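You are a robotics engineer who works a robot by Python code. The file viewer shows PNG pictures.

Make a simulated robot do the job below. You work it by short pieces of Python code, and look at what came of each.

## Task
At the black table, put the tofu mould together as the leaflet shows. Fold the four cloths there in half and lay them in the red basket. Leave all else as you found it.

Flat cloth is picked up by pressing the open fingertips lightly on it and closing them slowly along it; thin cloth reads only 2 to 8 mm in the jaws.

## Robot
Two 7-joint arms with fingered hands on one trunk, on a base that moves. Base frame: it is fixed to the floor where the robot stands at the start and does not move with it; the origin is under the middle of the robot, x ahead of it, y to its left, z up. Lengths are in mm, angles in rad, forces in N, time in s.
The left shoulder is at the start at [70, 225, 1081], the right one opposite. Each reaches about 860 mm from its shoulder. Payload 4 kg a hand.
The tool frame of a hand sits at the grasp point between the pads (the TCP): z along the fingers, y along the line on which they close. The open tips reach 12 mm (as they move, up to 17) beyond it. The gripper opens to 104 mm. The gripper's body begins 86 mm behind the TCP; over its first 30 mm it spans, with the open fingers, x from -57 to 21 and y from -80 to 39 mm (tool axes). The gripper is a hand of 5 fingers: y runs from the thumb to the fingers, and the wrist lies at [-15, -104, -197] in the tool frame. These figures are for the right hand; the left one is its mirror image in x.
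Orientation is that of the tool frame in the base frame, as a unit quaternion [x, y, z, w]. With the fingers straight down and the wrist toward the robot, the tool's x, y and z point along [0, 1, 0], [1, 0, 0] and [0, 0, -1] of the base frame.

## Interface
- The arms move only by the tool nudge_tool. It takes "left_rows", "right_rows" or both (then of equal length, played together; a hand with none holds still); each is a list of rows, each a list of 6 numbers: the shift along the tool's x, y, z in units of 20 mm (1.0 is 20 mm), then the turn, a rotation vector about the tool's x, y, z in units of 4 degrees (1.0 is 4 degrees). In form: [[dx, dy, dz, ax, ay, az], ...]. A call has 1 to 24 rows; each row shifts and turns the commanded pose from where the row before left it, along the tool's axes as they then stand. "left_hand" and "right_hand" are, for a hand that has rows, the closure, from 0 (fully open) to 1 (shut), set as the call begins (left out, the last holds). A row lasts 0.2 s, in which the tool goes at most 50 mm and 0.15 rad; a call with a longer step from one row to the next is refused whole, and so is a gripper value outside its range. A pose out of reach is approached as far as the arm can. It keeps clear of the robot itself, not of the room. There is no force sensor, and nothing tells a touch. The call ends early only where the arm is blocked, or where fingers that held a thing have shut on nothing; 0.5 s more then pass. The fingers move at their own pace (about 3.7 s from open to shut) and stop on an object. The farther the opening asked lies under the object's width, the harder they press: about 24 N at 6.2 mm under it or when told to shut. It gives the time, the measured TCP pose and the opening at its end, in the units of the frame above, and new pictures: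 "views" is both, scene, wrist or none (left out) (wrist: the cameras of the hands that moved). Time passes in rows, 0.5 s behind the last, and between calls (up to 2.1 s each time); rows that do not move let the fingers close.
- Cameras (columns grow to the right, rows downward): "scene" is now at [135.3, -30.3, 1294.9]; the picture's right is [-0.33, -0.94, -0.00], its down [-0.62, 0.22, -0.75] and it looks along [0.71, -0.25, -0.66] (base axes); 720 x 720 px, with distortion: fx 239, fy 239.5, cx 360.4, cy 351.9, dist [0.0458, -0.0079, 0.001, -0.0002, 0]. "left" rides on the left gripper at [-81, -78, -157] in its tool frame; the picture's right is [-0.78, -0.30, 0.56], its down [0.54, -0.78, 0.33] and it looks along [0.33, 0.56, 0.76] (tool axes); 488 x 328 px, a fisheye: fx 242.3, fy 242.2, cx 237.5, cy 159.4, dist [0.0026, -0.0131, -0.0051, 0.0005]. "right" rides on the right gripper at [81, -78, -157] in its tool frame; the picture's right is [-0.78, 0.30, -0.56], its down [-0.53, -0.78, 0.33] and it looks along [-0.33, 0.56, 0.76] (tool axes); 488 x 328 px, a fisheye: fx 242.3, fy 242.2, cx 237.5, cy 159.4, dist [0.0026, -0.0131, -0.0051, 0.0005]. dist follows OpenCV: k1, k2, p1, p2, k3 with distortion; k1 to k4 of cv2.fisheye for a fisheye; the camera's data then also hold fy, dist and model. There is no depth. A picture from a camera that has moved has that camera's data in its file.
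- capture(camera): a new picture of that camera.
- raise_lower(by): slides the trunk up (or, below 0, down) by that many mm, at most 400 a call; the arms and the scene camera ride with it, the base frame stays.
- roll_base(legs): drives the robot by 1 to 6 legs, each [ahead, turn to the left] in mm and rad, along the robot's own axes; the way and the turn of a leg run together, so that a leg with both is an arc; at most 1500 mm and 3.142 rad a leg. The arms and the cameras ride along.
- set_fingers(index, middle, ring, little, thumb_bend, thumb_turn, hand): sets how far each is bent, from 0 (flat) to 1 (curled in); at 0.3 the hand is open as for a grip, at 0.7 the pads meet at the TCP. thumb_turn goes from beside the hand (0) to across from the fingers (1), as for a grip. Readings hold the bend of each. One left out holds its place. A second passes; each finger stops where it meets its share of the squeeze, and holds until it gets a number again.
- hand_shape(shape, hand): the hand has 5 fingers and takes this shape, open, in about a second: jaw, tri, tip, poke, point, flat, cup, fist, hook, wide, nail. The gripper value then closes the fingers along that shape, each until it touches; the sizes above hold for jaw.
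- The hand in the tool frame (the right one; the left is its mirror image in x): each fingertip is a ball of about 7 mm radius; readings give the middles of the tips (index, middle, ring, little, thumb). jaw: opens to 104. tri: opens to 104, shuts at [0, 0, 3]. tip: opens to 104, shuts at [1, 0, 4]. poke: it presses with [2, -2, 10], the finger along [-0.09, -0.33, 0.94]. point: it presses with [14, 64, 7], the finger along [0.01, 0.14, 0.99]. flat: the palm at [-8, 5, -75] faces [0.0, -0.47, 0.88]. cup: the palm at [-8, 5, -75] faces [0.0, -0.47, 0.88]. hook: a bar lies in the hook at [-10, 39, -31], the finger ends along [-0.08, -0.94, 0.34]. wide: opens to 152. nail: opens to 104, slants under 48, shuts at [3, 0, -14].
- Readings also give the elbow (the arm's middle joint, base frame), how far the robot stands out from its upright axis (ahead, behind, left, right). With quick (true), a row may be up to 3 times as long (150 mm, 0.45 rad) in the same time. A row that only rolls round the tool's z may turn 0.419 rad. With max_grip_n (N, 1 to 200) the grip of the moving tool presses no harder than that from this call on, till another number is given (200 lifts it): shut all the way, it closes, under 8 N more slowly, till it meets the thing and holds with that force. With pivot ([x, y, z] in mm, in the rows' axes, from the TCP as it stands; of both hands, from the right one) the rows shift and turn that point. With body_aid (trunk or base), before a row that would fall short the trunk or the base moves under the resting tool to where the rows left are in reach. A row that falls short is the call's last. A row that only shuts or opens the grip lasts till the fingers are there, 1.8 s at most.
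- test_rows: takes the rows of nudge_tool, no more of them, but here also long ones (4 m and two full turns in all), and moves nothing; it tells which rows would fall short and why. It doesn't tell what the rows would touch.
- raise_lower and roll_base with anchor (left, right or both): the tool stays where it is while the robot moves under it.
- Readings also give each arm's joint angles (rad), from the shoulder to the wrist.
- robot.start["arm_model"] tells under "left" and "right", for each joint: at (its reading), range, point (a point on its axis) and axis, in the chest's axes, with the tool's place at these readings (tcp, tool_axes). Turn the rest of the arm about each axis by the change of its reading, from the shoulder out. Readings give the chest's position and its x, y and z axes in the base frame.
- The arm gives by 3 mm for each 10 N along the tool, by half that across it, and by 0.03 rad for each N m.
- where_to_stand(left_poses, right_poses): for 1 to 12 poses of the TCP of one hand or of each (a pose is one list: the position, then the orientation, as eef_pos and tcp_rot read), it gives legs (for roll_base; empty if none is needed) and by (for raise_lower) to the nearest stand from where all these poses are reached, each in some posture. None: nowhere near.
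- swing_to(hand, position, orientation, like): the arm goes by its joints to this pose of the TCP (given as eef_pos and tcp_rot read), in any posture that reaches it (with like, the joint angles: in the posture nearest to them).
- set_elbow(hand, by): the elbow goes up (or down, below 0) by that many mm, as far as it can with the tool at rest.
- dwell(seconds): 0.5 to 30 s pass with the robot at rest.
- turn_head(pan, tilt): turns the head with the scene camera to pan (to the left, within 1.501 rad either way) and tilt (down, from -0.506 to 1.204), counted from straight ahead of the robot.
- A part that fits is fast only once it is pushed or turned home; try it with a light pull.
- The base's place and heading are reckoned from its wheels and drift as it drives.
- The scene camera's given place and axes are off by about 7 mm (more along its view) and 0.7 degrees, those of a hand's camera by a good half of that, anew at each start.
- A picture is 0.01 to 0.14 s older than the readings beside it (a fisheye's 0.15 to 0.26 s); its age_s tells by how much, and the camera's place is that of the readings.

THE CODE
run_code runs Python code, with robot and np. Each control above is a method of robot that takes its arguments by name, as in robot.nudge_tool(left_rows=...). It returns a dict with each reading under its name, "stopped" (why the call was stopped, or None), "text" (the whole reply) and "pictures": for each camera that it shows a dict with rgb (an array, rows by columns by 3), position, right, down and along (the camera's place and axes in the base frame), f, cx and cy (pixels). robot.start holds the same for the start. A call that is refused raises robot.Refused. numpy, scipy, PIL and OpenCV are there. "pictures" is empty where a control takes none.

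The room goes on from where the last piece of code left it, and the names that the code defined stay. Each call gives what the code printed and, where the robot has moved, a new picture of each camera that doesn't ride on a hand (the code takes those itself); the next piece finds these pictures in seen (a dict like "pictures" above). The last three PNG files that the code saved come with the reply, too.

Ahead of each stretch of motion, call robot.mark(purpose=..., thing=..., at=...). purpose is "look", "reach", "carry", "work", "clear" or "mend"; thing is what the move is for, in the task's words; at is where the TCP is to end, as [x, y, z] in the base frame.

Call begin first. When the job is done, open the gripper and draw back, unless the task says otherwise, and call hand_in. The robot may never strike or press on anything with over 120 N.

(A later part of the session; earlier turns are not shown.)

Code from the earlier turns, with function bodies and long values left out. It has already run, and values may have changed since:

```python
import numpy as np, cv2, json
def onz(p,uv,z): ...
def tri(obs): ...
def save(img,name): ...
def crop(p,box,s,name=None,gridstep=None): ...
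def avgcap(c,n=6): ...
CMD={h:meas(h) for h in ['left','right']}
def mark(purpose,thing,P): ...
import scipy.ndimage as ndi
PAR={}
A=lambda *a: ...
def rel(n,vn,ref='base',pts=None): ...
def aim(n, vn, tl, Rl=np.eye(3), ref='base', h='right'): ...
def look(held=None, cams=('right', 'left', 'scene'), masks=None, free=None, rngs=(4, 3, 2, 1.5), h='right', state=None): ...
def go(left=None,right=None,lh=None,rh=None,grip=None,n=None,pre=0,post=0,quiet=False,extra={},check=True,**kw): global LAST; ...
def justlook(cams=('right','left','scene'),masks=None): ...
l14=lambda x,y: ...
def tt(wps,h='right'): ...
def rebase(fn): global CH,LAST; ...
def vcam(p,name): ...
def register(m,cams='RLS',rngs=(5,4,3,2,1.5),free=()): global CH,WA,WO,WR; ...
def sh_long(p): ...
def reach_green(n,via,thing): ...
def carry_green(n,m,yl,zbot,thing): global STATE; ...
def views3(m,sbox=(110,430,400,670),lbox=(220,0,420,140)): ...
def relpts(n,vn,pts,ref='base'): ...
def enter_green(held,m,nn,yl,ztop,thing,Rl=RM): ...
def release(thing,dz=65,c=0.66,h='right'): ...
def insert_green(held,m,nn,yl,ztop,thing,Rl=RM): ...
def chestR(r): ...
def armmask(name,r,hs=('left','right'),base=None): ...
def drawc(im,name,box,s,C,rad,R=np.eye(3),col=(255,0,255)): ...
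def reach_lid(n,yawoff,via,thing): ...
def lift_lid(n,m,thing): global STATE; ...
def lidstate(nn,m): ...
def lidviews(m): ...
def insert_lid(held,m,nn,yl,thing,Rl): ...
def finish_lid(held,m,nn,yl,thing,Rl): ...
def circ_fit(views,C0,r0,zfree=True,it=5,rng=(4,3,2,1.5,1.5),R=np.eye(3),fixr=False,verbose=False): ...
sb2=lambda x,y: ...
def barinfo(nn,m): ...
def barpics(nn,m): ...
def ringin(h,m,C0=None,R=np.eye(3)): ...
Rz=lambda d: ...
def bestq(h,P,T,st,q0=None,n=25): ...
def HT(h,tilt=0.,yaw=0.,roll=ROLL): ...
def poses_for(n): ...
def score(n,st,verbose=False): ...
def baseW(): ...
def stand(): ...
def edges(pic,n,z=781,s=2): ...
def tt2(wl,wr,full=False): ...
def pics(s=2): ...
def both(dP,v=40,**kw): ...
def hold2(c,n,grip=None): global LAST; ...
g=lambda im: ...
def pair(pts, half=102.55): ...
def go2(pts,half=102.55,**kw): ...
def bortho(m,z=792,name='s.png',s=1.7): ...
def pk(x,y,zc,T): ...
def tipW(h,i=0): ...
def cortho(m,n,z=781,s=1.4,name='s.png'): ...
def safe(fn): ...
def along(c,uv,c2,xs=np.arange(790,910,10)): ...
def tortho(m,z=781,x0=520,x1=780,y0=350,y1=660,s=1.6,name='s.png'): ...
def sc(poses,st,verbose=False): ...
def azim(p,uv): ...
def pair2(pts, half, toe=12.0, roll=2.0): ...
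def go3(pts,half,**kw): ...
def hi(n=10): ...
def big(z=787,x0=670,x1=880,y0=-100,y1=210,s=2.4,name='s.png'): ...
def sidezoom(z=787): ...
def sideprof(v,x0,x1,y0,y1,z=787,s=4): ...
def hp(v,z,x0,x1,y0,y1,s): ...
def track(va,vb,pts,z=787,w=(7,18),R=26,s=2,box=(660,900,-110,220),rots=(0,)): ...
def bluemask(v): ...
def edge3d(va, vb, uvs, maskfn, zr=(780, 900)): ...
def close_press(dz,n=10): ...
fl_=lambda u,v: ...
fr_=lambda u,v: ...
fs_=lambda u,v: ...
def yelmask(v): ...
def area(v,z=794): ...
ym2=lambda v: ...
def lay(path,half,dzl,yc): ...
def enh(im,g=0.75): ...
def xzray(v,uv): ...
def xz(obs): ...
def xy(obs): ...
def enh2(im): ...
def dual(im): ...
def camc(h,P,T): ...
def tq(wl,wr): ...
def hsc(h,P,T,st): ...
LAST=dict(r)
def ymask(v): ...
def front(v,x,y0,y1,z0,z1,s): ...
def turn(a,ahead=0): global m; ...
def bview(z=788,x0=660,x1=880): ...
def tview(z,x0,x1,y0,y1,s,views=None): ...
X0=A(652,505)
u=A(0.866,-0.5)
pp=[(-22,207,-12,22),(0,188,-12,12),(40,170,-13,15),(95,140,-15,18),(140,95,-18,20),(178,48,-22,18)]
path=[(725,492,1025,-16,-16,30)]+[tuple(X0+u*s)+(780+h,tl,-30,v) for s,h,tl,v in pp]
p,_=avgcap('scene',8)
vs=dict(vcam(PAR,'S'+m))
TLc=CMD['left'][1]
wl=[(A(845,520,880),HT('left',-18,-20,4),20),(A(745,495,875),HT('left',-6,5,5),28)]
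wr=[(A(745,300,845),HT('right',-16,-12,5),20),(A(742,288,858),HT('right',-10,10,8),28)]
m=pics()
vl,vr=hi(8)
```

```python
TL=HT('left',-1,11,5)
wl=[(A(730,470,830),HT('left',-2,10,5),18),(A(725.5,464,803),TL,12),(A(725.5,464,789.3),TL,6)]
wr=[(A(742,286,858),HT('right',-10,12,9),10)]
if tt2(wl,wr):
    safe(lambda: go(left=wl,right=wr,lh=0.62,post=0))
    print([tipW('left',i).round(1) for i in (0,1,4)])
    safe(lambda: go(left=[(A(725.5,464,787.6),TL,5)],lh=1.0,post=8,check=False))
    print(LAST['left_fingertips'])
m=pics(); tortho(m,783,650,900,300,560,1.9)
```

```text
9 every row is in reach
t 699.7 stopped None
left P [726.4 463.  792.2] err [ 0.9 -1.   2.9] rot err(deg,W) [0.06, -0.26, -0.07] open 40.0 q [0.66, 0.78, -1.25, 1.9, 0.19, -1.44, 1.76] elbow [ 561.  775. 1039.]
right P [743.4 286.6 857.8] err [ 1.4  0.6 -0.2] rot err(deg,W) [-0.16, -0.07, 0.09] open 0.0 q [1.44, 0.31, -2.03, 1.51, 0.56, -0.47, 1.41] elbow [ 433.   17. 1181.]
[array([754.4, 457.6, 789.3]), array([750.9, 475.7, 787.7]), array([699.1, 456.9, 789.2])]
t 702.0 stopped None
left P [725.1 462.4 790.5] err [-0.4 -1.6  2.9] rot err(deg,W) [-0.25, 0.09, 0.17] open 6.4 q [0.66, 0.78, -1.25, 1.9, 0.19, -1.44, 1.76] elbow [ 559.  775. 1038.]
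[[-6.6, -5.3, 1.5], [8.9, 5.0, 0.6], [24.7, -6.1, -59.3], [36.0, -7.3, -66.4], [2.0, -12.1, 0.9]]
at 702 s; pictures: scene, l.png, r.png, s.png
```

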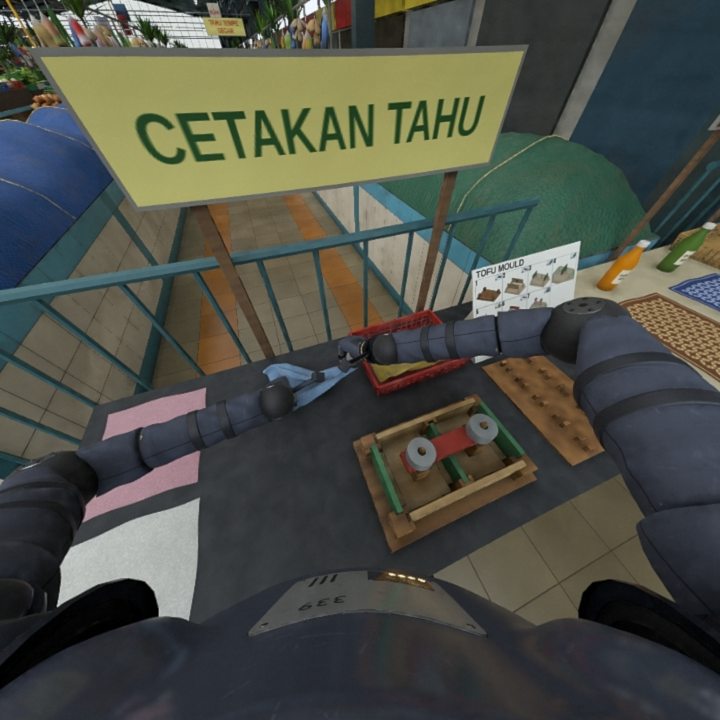

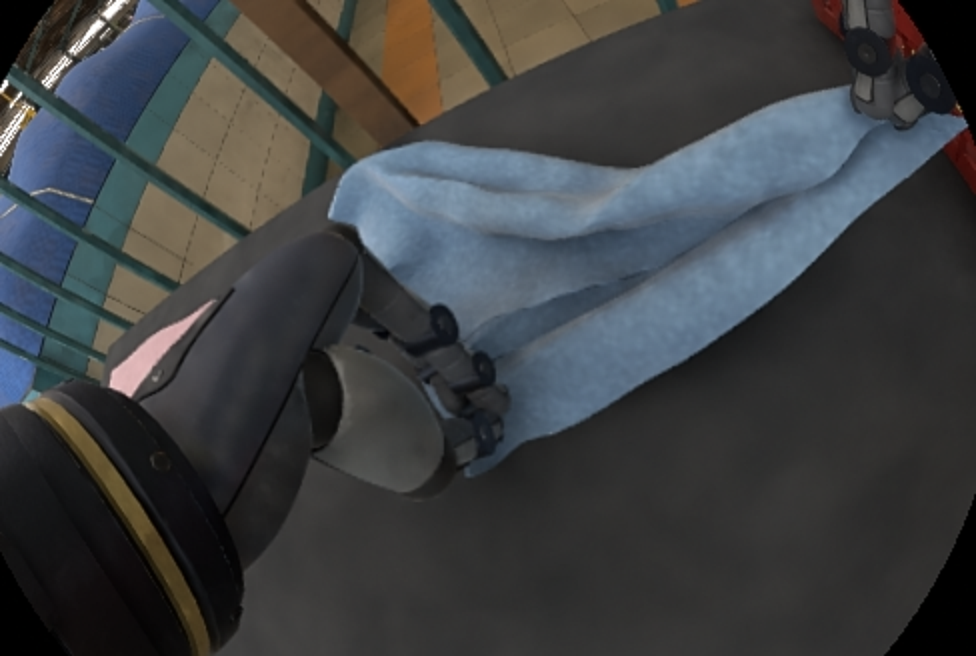

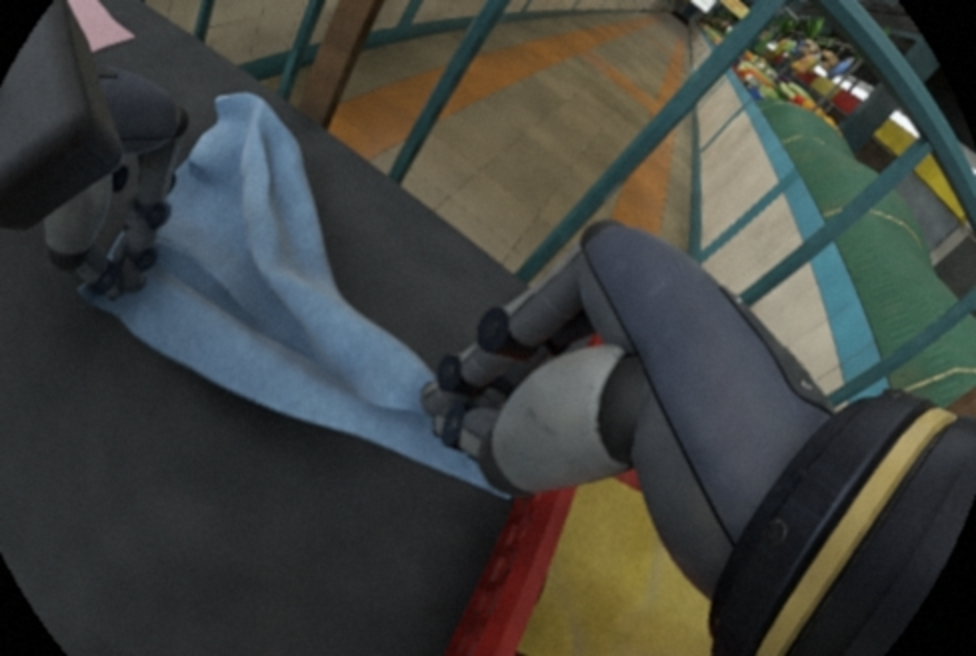

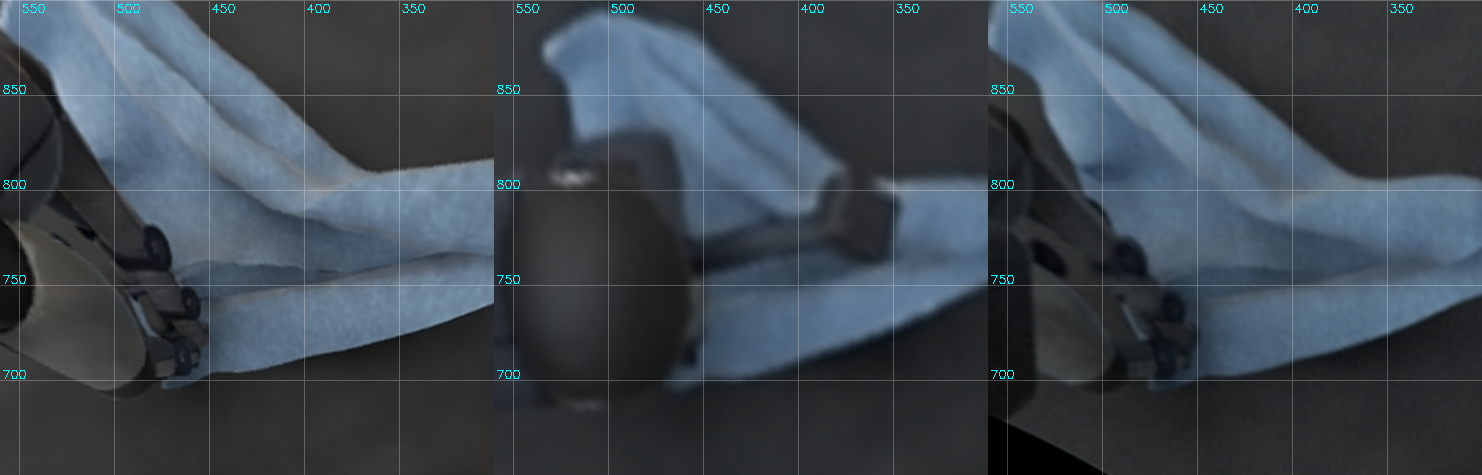

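```python
mark('mend','blue cloth',A(820,420,1065))
wl=[(A(726,465,800),TL,5),(A(730,472,860),HT('left',-6,6,5),14)]
wr=[(A(740,283,862),HT('right',-9,10,8),5),(A(736,275,880),HT('right',-8,6,6),14)]
safe(lambda: go(left=wl,right=wr,post=1))
print(LAST['left_fingertips'],LAST['left_opening'])
m=pics()
```

```text
t 704.6 stopped None
left P [730.1 470.8 860.1] err [ 0.1 -1.2  0.1] rot err(deg,W) [-0.12, -0.01, 0.01] open 2.6 q [0.73, 0.88, -1.23, 2.09, 0.2, -1.5, 1.68] elbow [ 567.  798. 1067.]
right P [738.4 275.4 879.8] err [ 2.4  0.4 -0.2] rot err(deg,W) [-0.19, -0.17, 0.17] open 0.0 q [1.49, 0.32, -2.01, 1.6, 0.6, -0.66, 1.45] elbow [ 433.   14. 1198.]
[[-7.0, -3.1, 1.7], [10.0, 2.8, 2.4], [24.7, -3.7, -64.8], [37.5, -6.1, -71.4], [0.4, -8.5, 0.3]] 2.6
at 705 s; pictures: scene, l.png, r.png
```

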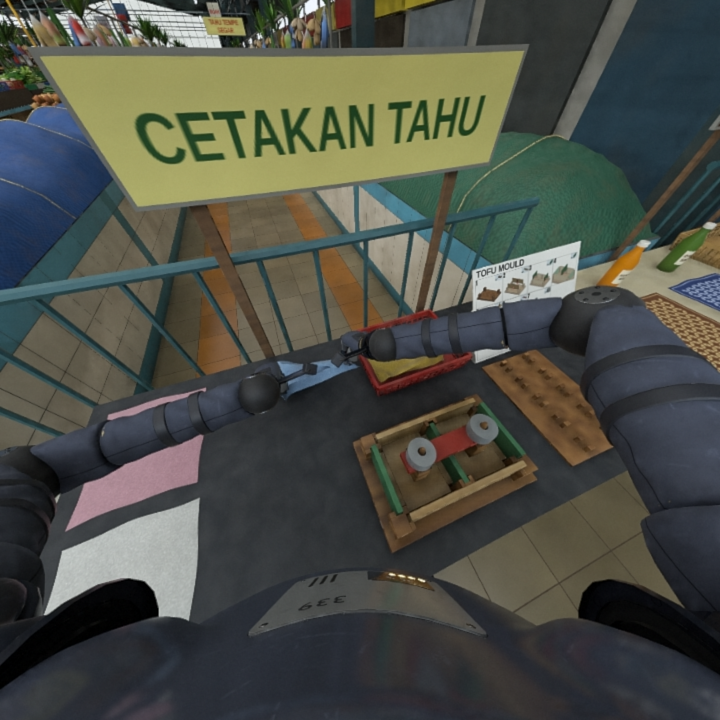

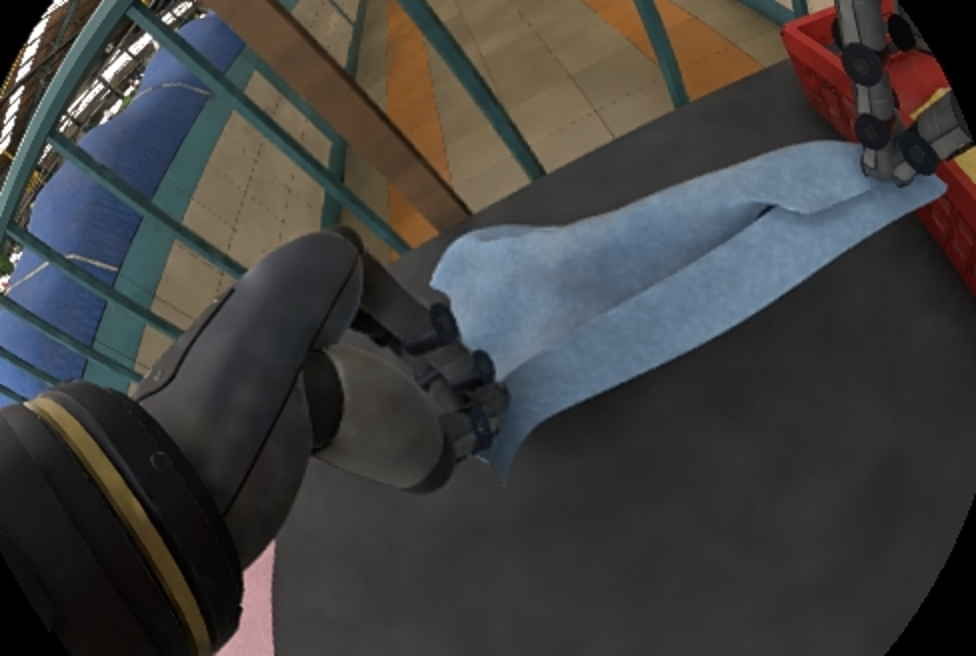

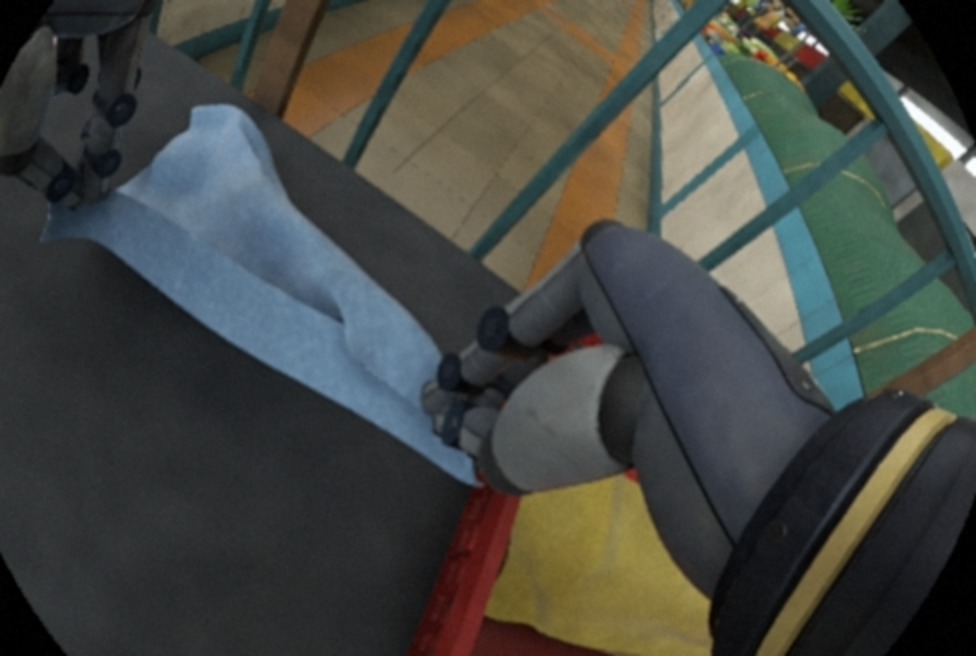

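```python
wl,wr=pair2([(775,395,960,-14,2,28),(850,430,1068,-25,0,28)],104,2,5)
if tt2(wl,wr): safe(lambda: go(left=wl,right=wr,post=6))
print(LAST['left_fingertips'],LAST['right_fingertips'])
m=pics(); vl,vr=hi(8); p,_=avgcap('scene',8); vs=dict(vcam(PAR,'S'+m)); vs['rgb']=p['rgb']
save(np.hstack([front(v,855,270,590,770,1090,1.7) for v in (vl,vs,vr)]),'s.png')
```

```text
10 every row is in reach
t 708.3 stopped None
left P [ 850.3  533.7 1068.1] err [ 0.3 -0.3  0.1] rot err(deg,W) [-0.23, 0.13, 0.23] open 2.6 q [1.03, 1.17, -1.03, 2.13, 0.4, -1.27, 1.34] elbow [ 562.  859. 1164.]
right P [ 851.9  326.7 1067.7] err [ 1.9  0.7 -0.3] rot err(deg,W) [-0.1, -0.1, 0.01] open 0.3 q [1.71, 0.13, -1.86, 1.41, 0.64, -0.74, 1.48] elbow [ 466.   71. 1271.]
[[-7.0, -3.1, 1.7], [10.0, 2.8, 2.4], [24.7, -3.7, -64.8], [37.5, -6.1, -71.4], [2.1, -7.9, 1.8]] [[10.4, 3.9, 5.0], [-9.6, 2.4, 4.0], [-24.5, -5.3, -62.1], [-35.6, -6.8, -68.1], [2.0, -5.5, -0.6]]
at 711 s; pictures: scene, l.png, r.png, s.png
```

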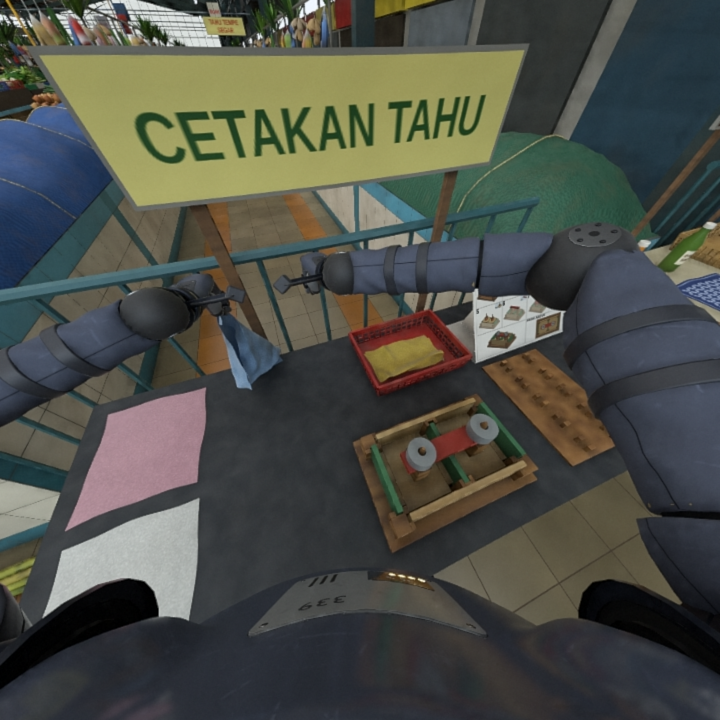

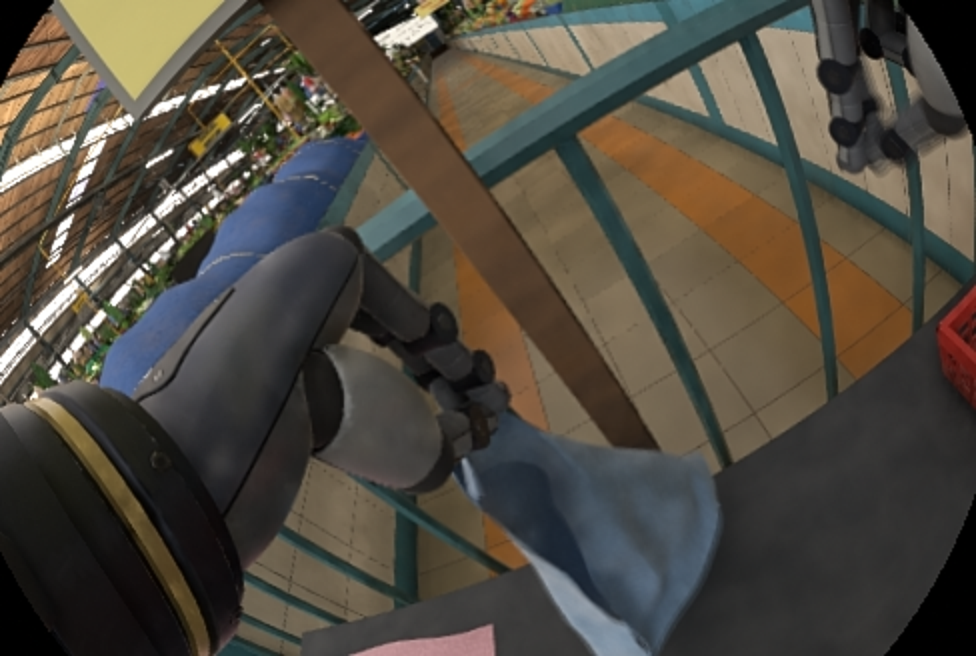

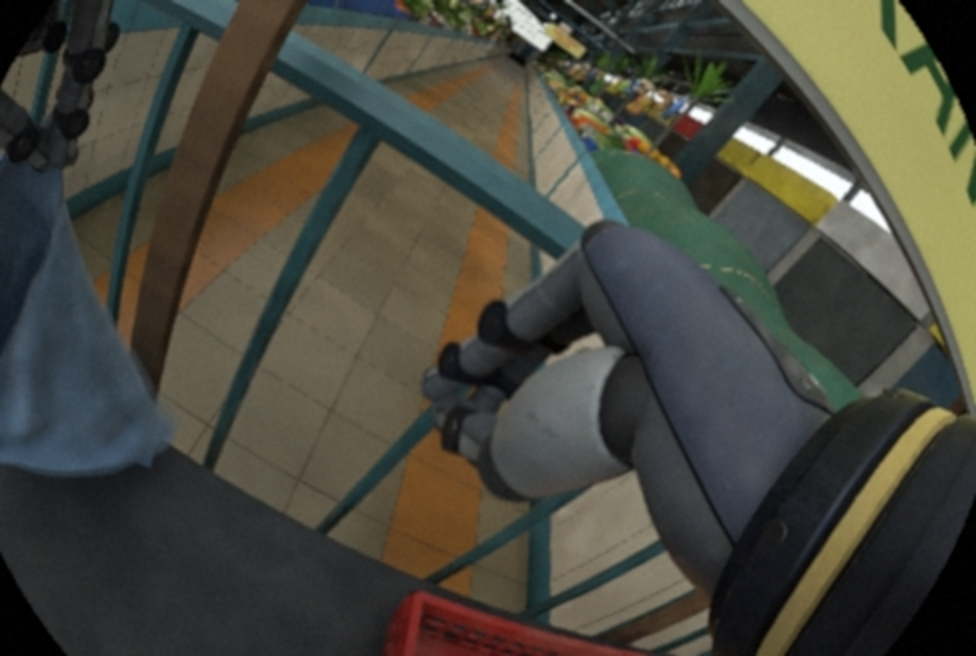

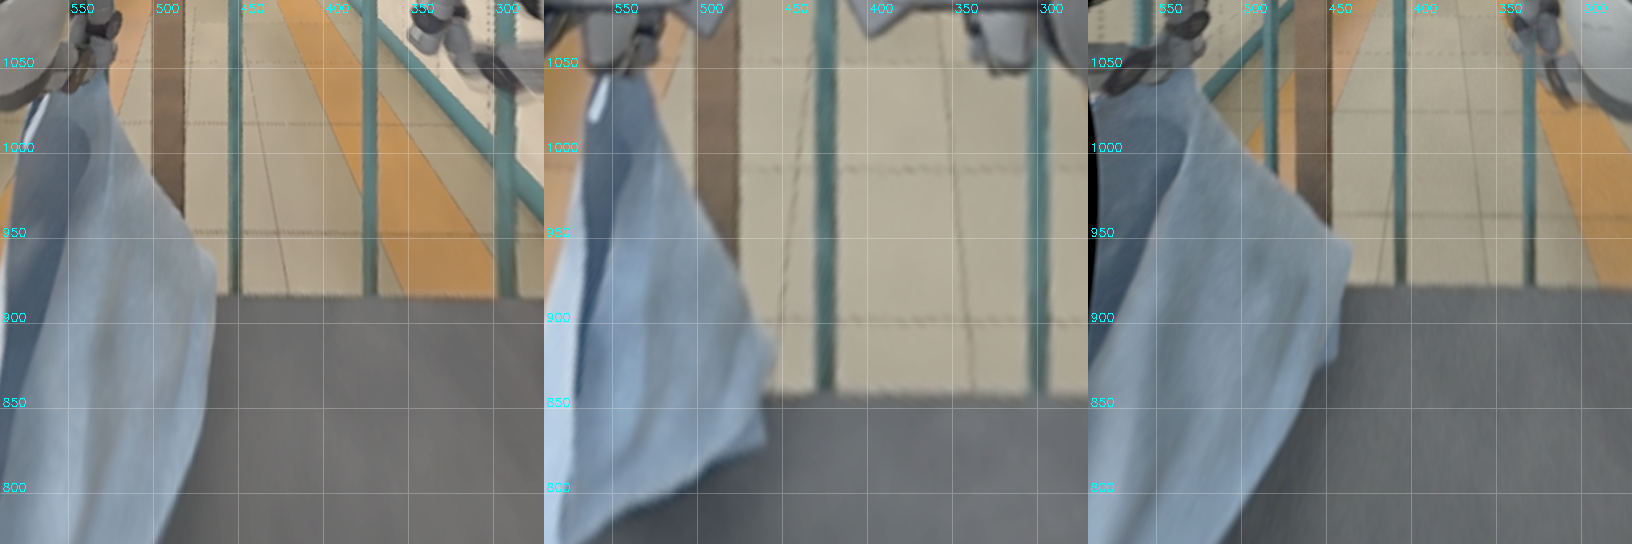

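```python
m=pics(); vl,vr=hi(12); p,_=avgcap('scene',12); vs=dict(vcam(PAR,'S'+m)); vs['rgb']=p['rgb']
save(enh(crop(vs,(200,295,310,405),8,gridstep=20)),'s.png')
save(enh(crop(vl,(215,190,385,328),6,gridstep=20),0.7),'l.png')
save(enh(crop(vr,(0,60,130,260),5,gridstep=20),0.7),'r.png')
```

```text
at 711 s; pictures: s.png, l.png, r.png
```

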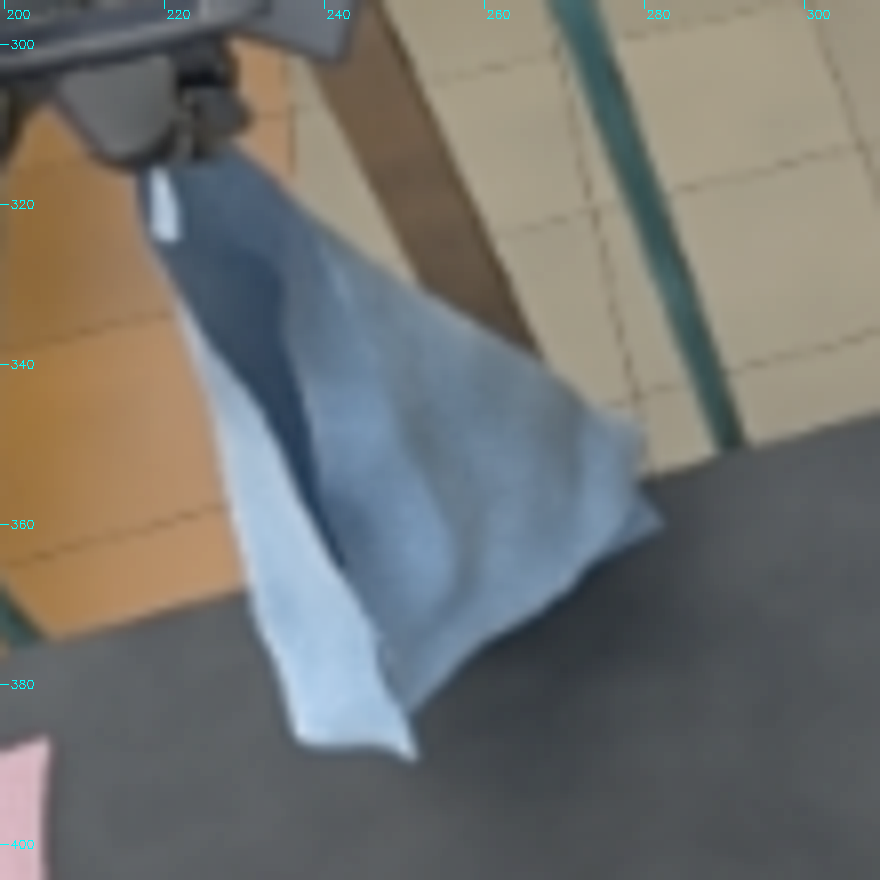

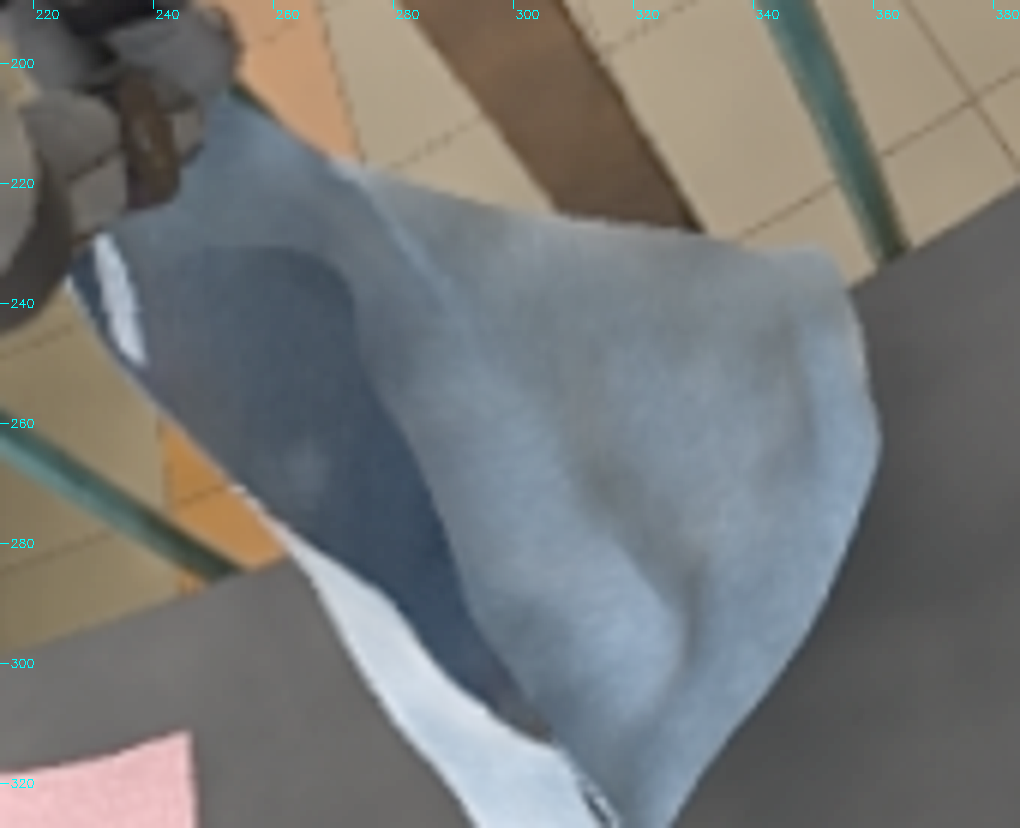

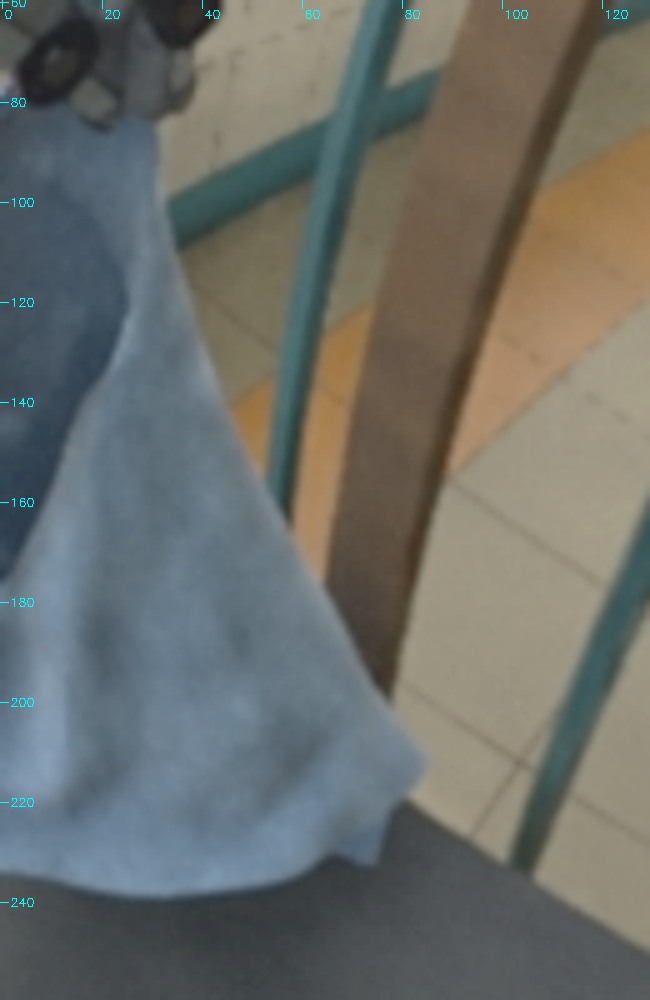

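```python
print('far lobe',tri([(vs,(280,348)),(vl,(354,232)),(vr,(85,212))]))
print('small corner',tri([(vs,(282.5,360)),(vr,(75,232))]))
print('tab tip',tri([(vs,(221,324)),(vl,(238,250))]))
def bmask(v):
    im=v['rgb'].astype(float); return ndi.gaussian_filter(im[...,2]-im[...,0],0.6)-14
for uv in [(251,389),(237,387),(258,376),(270,367),(231,368)]:
    print(uv,edge3d(vs,vl,[uv],bmask,(780,1000)),edge3d(vs,vr,[uv],bmask,(780,1000)), onz(vs,[uv],781).round())
print(LAST['time_s'])
```

```text
far lobe (array([928.2, 460.3, 813.4]), [array([-0. , -0.3]), array([-1.4, -0.8]), array([-0.4,  2.2])])
small corner (array([910.6, 465.7, 768.7]), [array([0.1, 0. ]), array([-0.1, -0.2])])
tab tip (array([ 814.6,  547.7, 1050.8]), [array([0., 0.]), array([-0., -0.])])
(251, 389) [[array([798., 568., 808.])]] [[array([813., 573., 789.])]] [[819. 575. 781.]]
(237, 387) [[array([808., 600., 824.])]] [[]] [[843. 615. 781.]]
(258, 376) [[array([791., 530., 865.]), array([767., 523., 893.])]] [[array([788., 529., 868.]), array([786., 528., 871.])]] [[862. 550. 781.]]
(270, 367) [[array([819., 495., 856.]), array([737., 479., 948.])]] [[array([812., 494., 863.]), array([747., 481., 937.])]] [[885. 509. 781.]]
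(231, 368) [[array([822., 589., 894.]), array([780., 573., 938.])]] [[array([862., 604., 852.])]] [[930. 630. 781.]]
708.3
at 711 s; pictures: none, as the robot has not moved
```

```python
mark('mend','blue cloth',A(765,345,1150))
wl=[(A(830,500,1125),HT('left',-22,-2,5),22),(A(770,345,1150),HT('left',-16,-5,5),24)]
wr=[(A(790,240,1040),HT('right',-28,5,5),22),(A(700,110,1000),HT('right',-30,12,8),24)]
if tt2(wl,wr): safe(lambda: go(left=wl,right=wr,rh=0.56,post=8))
print(LAST['left_fingertips'])
m=pics(); vl,vr=hi(8); p,_=avgcap('scene',12); vs=dict(vcam(PAR,'S'+m)); vs['rgb']=p['rgb']
save(enh(crop(vs,(230,260,380,420),6,gridstep=20)),'s.png')
```

```text
13 every row is in reach
t 715.7 stopped None
left P [ 770.5  344.5 1150.2] err [ 0.5 -0.5  0.2] rot err(deg,W) [-0.29, -0.19, 0.1] open 2.6 q [1.36, 0.55, -1.06, 2.0, 0.58, -1.85, 1.34] elbow [ 657.  670. 1179.]
right P [ 702.2  110.4 1000. ] err [2.2 0.4 0. ] rot err(deg,W) [-0.09, 0.02, 0.11] open 45.2 q [1.55, 0.95, -1.91, 1.85, 0.2, -0.21, 1.47] elbow [ 268. -104. 1220.]
[[-7.0, -3.1, 1.7], [10.0, 2.8, 2.4], [24.7, -3.7, -64.8], [37.5, -6.1, -71.4], [2.7, -8.0, 0.0]]
at 718 s; pictures: scene, l.png, r.png, s.png
```

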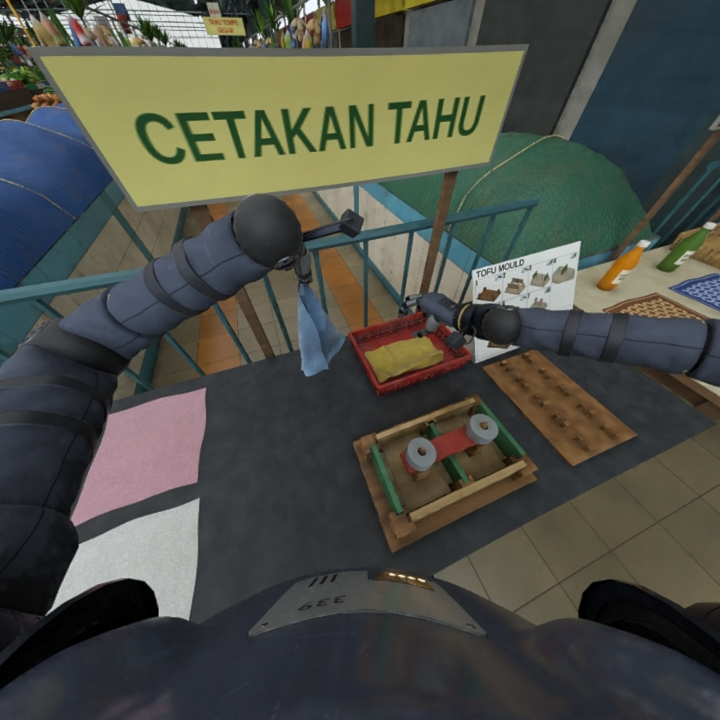

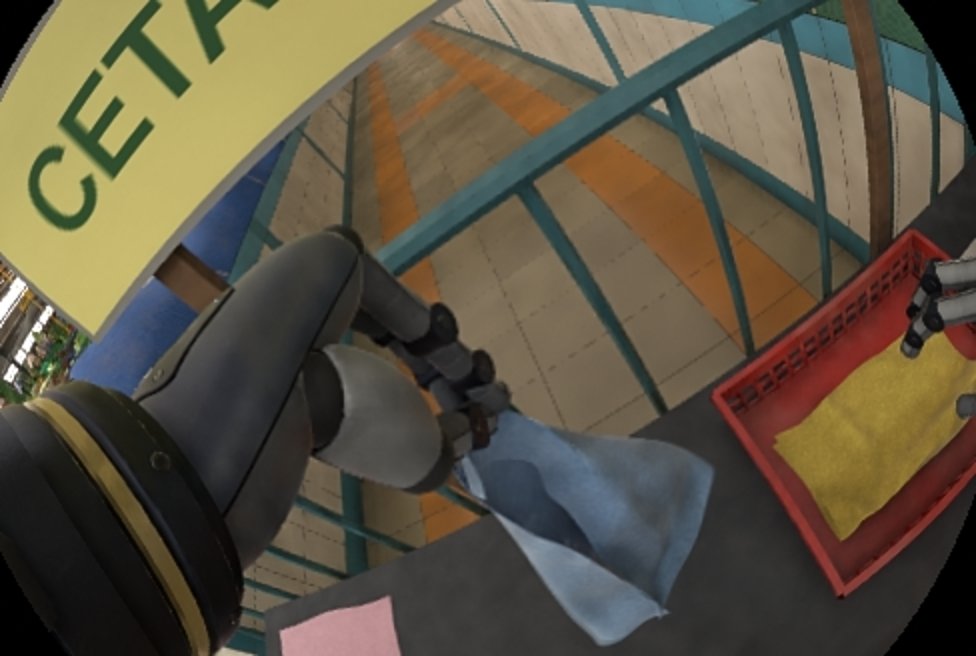

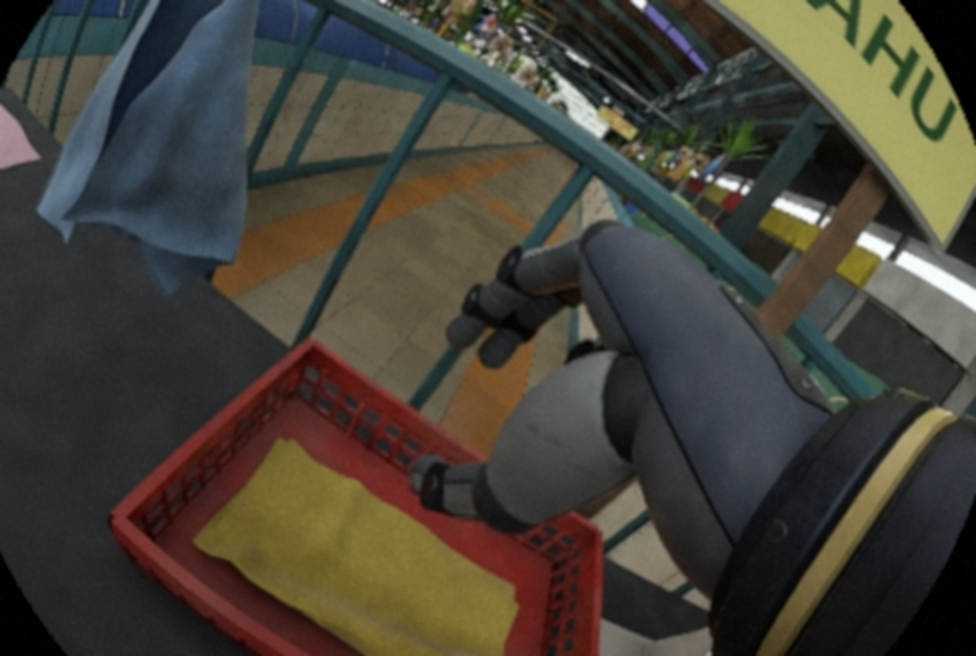

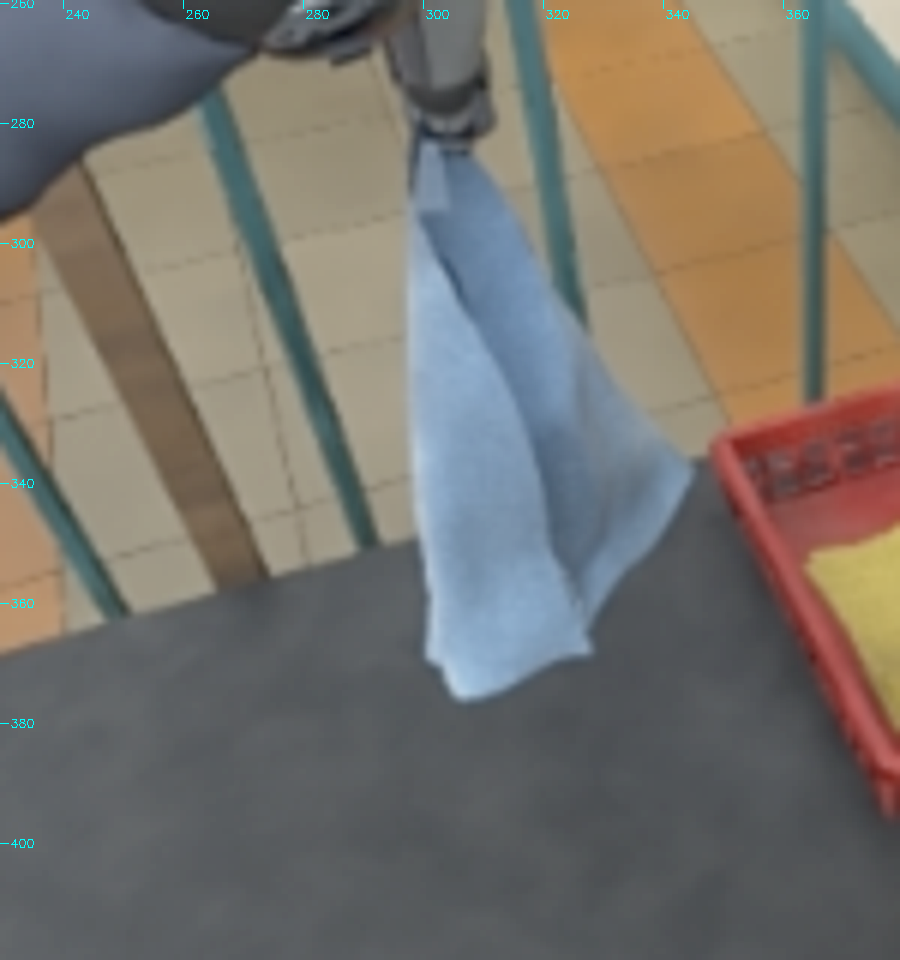

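```python
vl,vr=hi(14)
save(dual(crop(vl,(215,195,375,328),5,gridstep=20)),'l.png')
save(enh(crop(vr,(5,0,145,160),6,gridstep=20),0.6),'r.png')
print('near corner',tri([(vs,(328,368.5)),(vl,(334,306)),(vr,(33,121))]))
print('near-left fold',tri([(vs,(306,376)),(vl,(302,323)),(vr,(19,105))]))
print('far lobe',tri([(vs,(345,338)),(vl,(357,236)),(vr,(117,132))]))
```

```text
near corner (array([698.8, 344.5, 923.2]), [array([-0.7, -0.2]), array([ 1.3, -0.8]), array([-0.9,  0.1])])
near-left fold (array([702.5, 401. , 913.4]), [array([0.5, 0.1]), array([-0. , -3.5]), array([-3.6, -0.3])])
far lobe (array([778. , 267.4, 931.1]), [array([0.1, 0.1]), array([ 0.5, -2.1]), array([-2.4, -0.2])])
at 718 s; pictures: l.png, r.png
```

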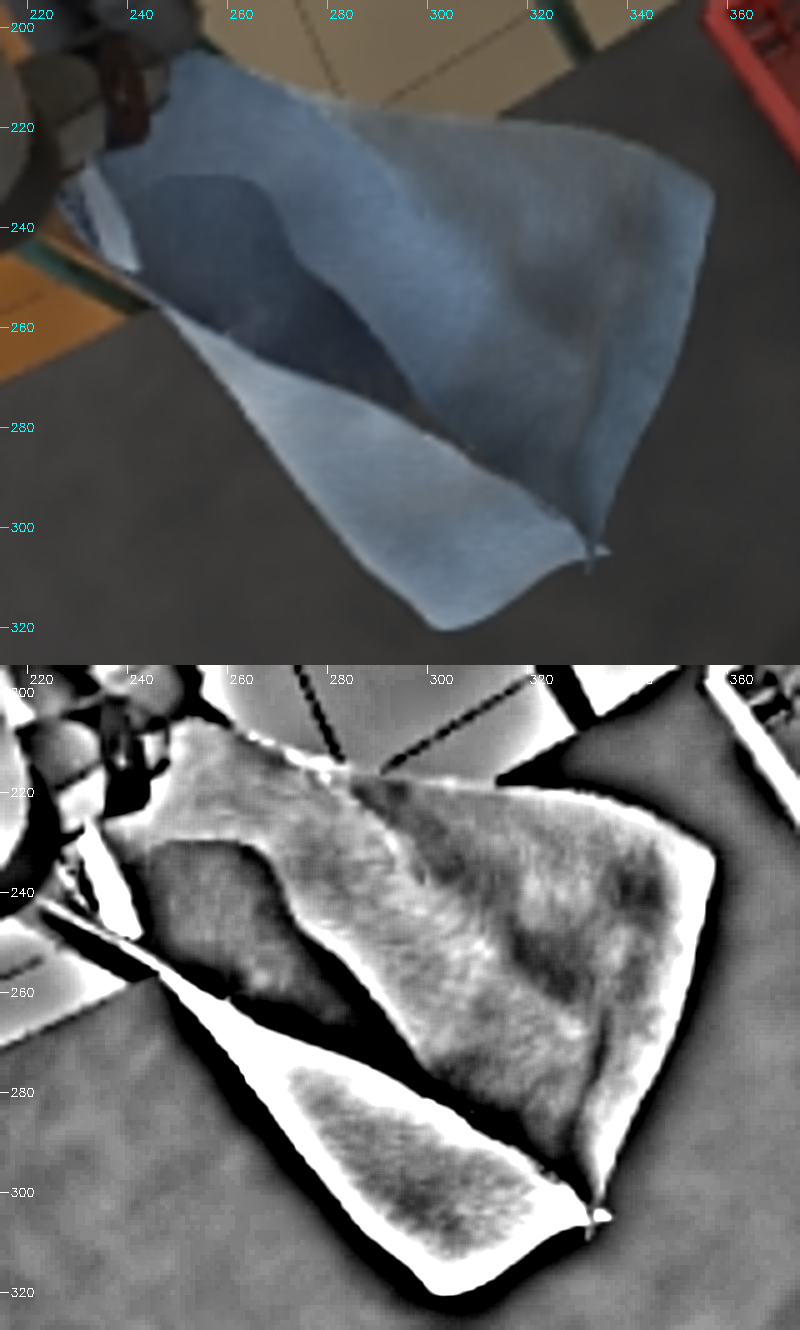

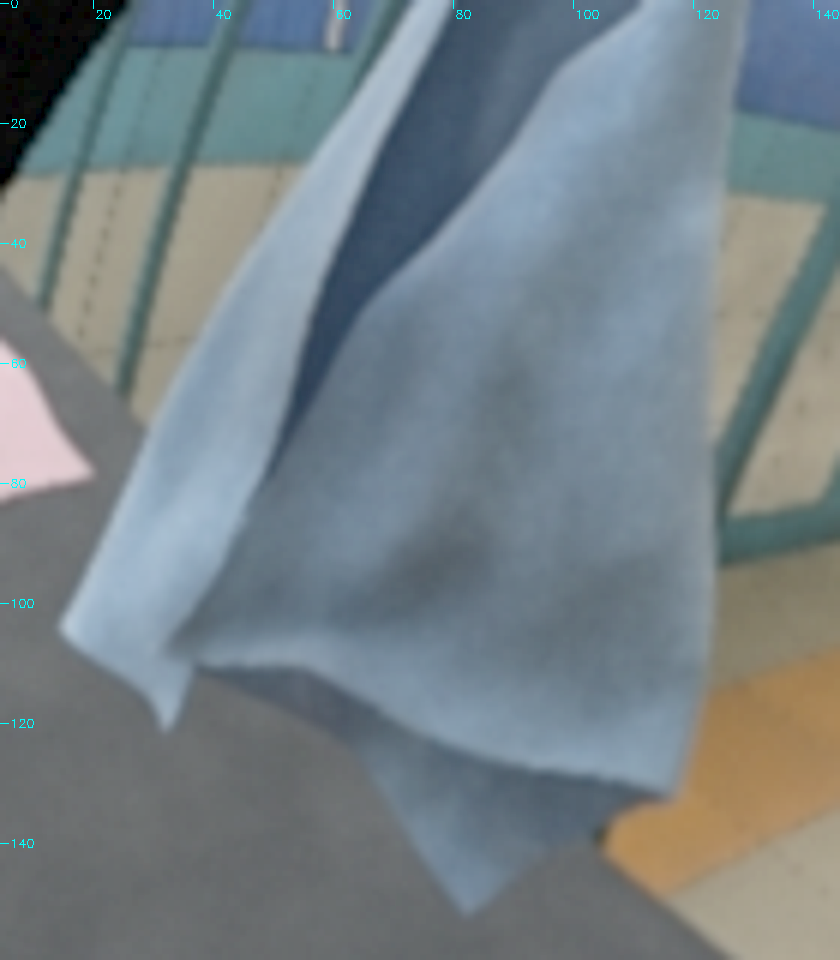

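```python
mark('mend','blue cloth',A(790,662,830))
pp=[(770,365,1105,-15,16),(773,410,1085,-14,16),(778,490,1040,-13,22),(783,565,980,-12,22),(787,625,905,-10,22),(790,662,835,-8,18)]
wl=[(A(x,y,z),HT('left',tl,-3,6),v) for x,y,z,tl,v in pp]
wr=[(A(705,200,980),HT('right',-22,8,7),20),(A(715,365,895),HT('right',-10,4,6),20)]
if tt2(wl,wr): safe(lambda: go(left=wl,right=wr,post=3))
print(LAST['left_fingertips'])
m=pics(); vl,vr=hi(12); tview(783,650,930,320,690,2.05)
```

```text
25 every row is in reach
t 724.0 stopped None
left P [790.7 661.1 834.8] err [ 0.7 -0.9 -0.2] rot err(deg,W) [-0.23, -0.07, -0.2] open 2.6 q [0.56, 1.4, -1.19, 1.92, 0.23, -0.67, 1.59] elbow [ 494.  913. 1171.]
right P [716.7 365.9 894.8] err [ 1.7  0.9 -0.2] rot err(deg,W) [-0.08, 0.12, 0.2] open 45.2 q [1.46, 0.16, -1.95, 1.68, 0.5, -0.91, 1.63] elbow [ 460.   60. 1185.]
[[-7.0, -3.1, 1.7], [10.0, 2.8, 2.4], [24.7, -3.7, -64.8], [37.5, -6.1, -71.4], [2.7, -8.0, 0.0]]
at 724 s; pictures: scene, l.png, r.png, s.png
```

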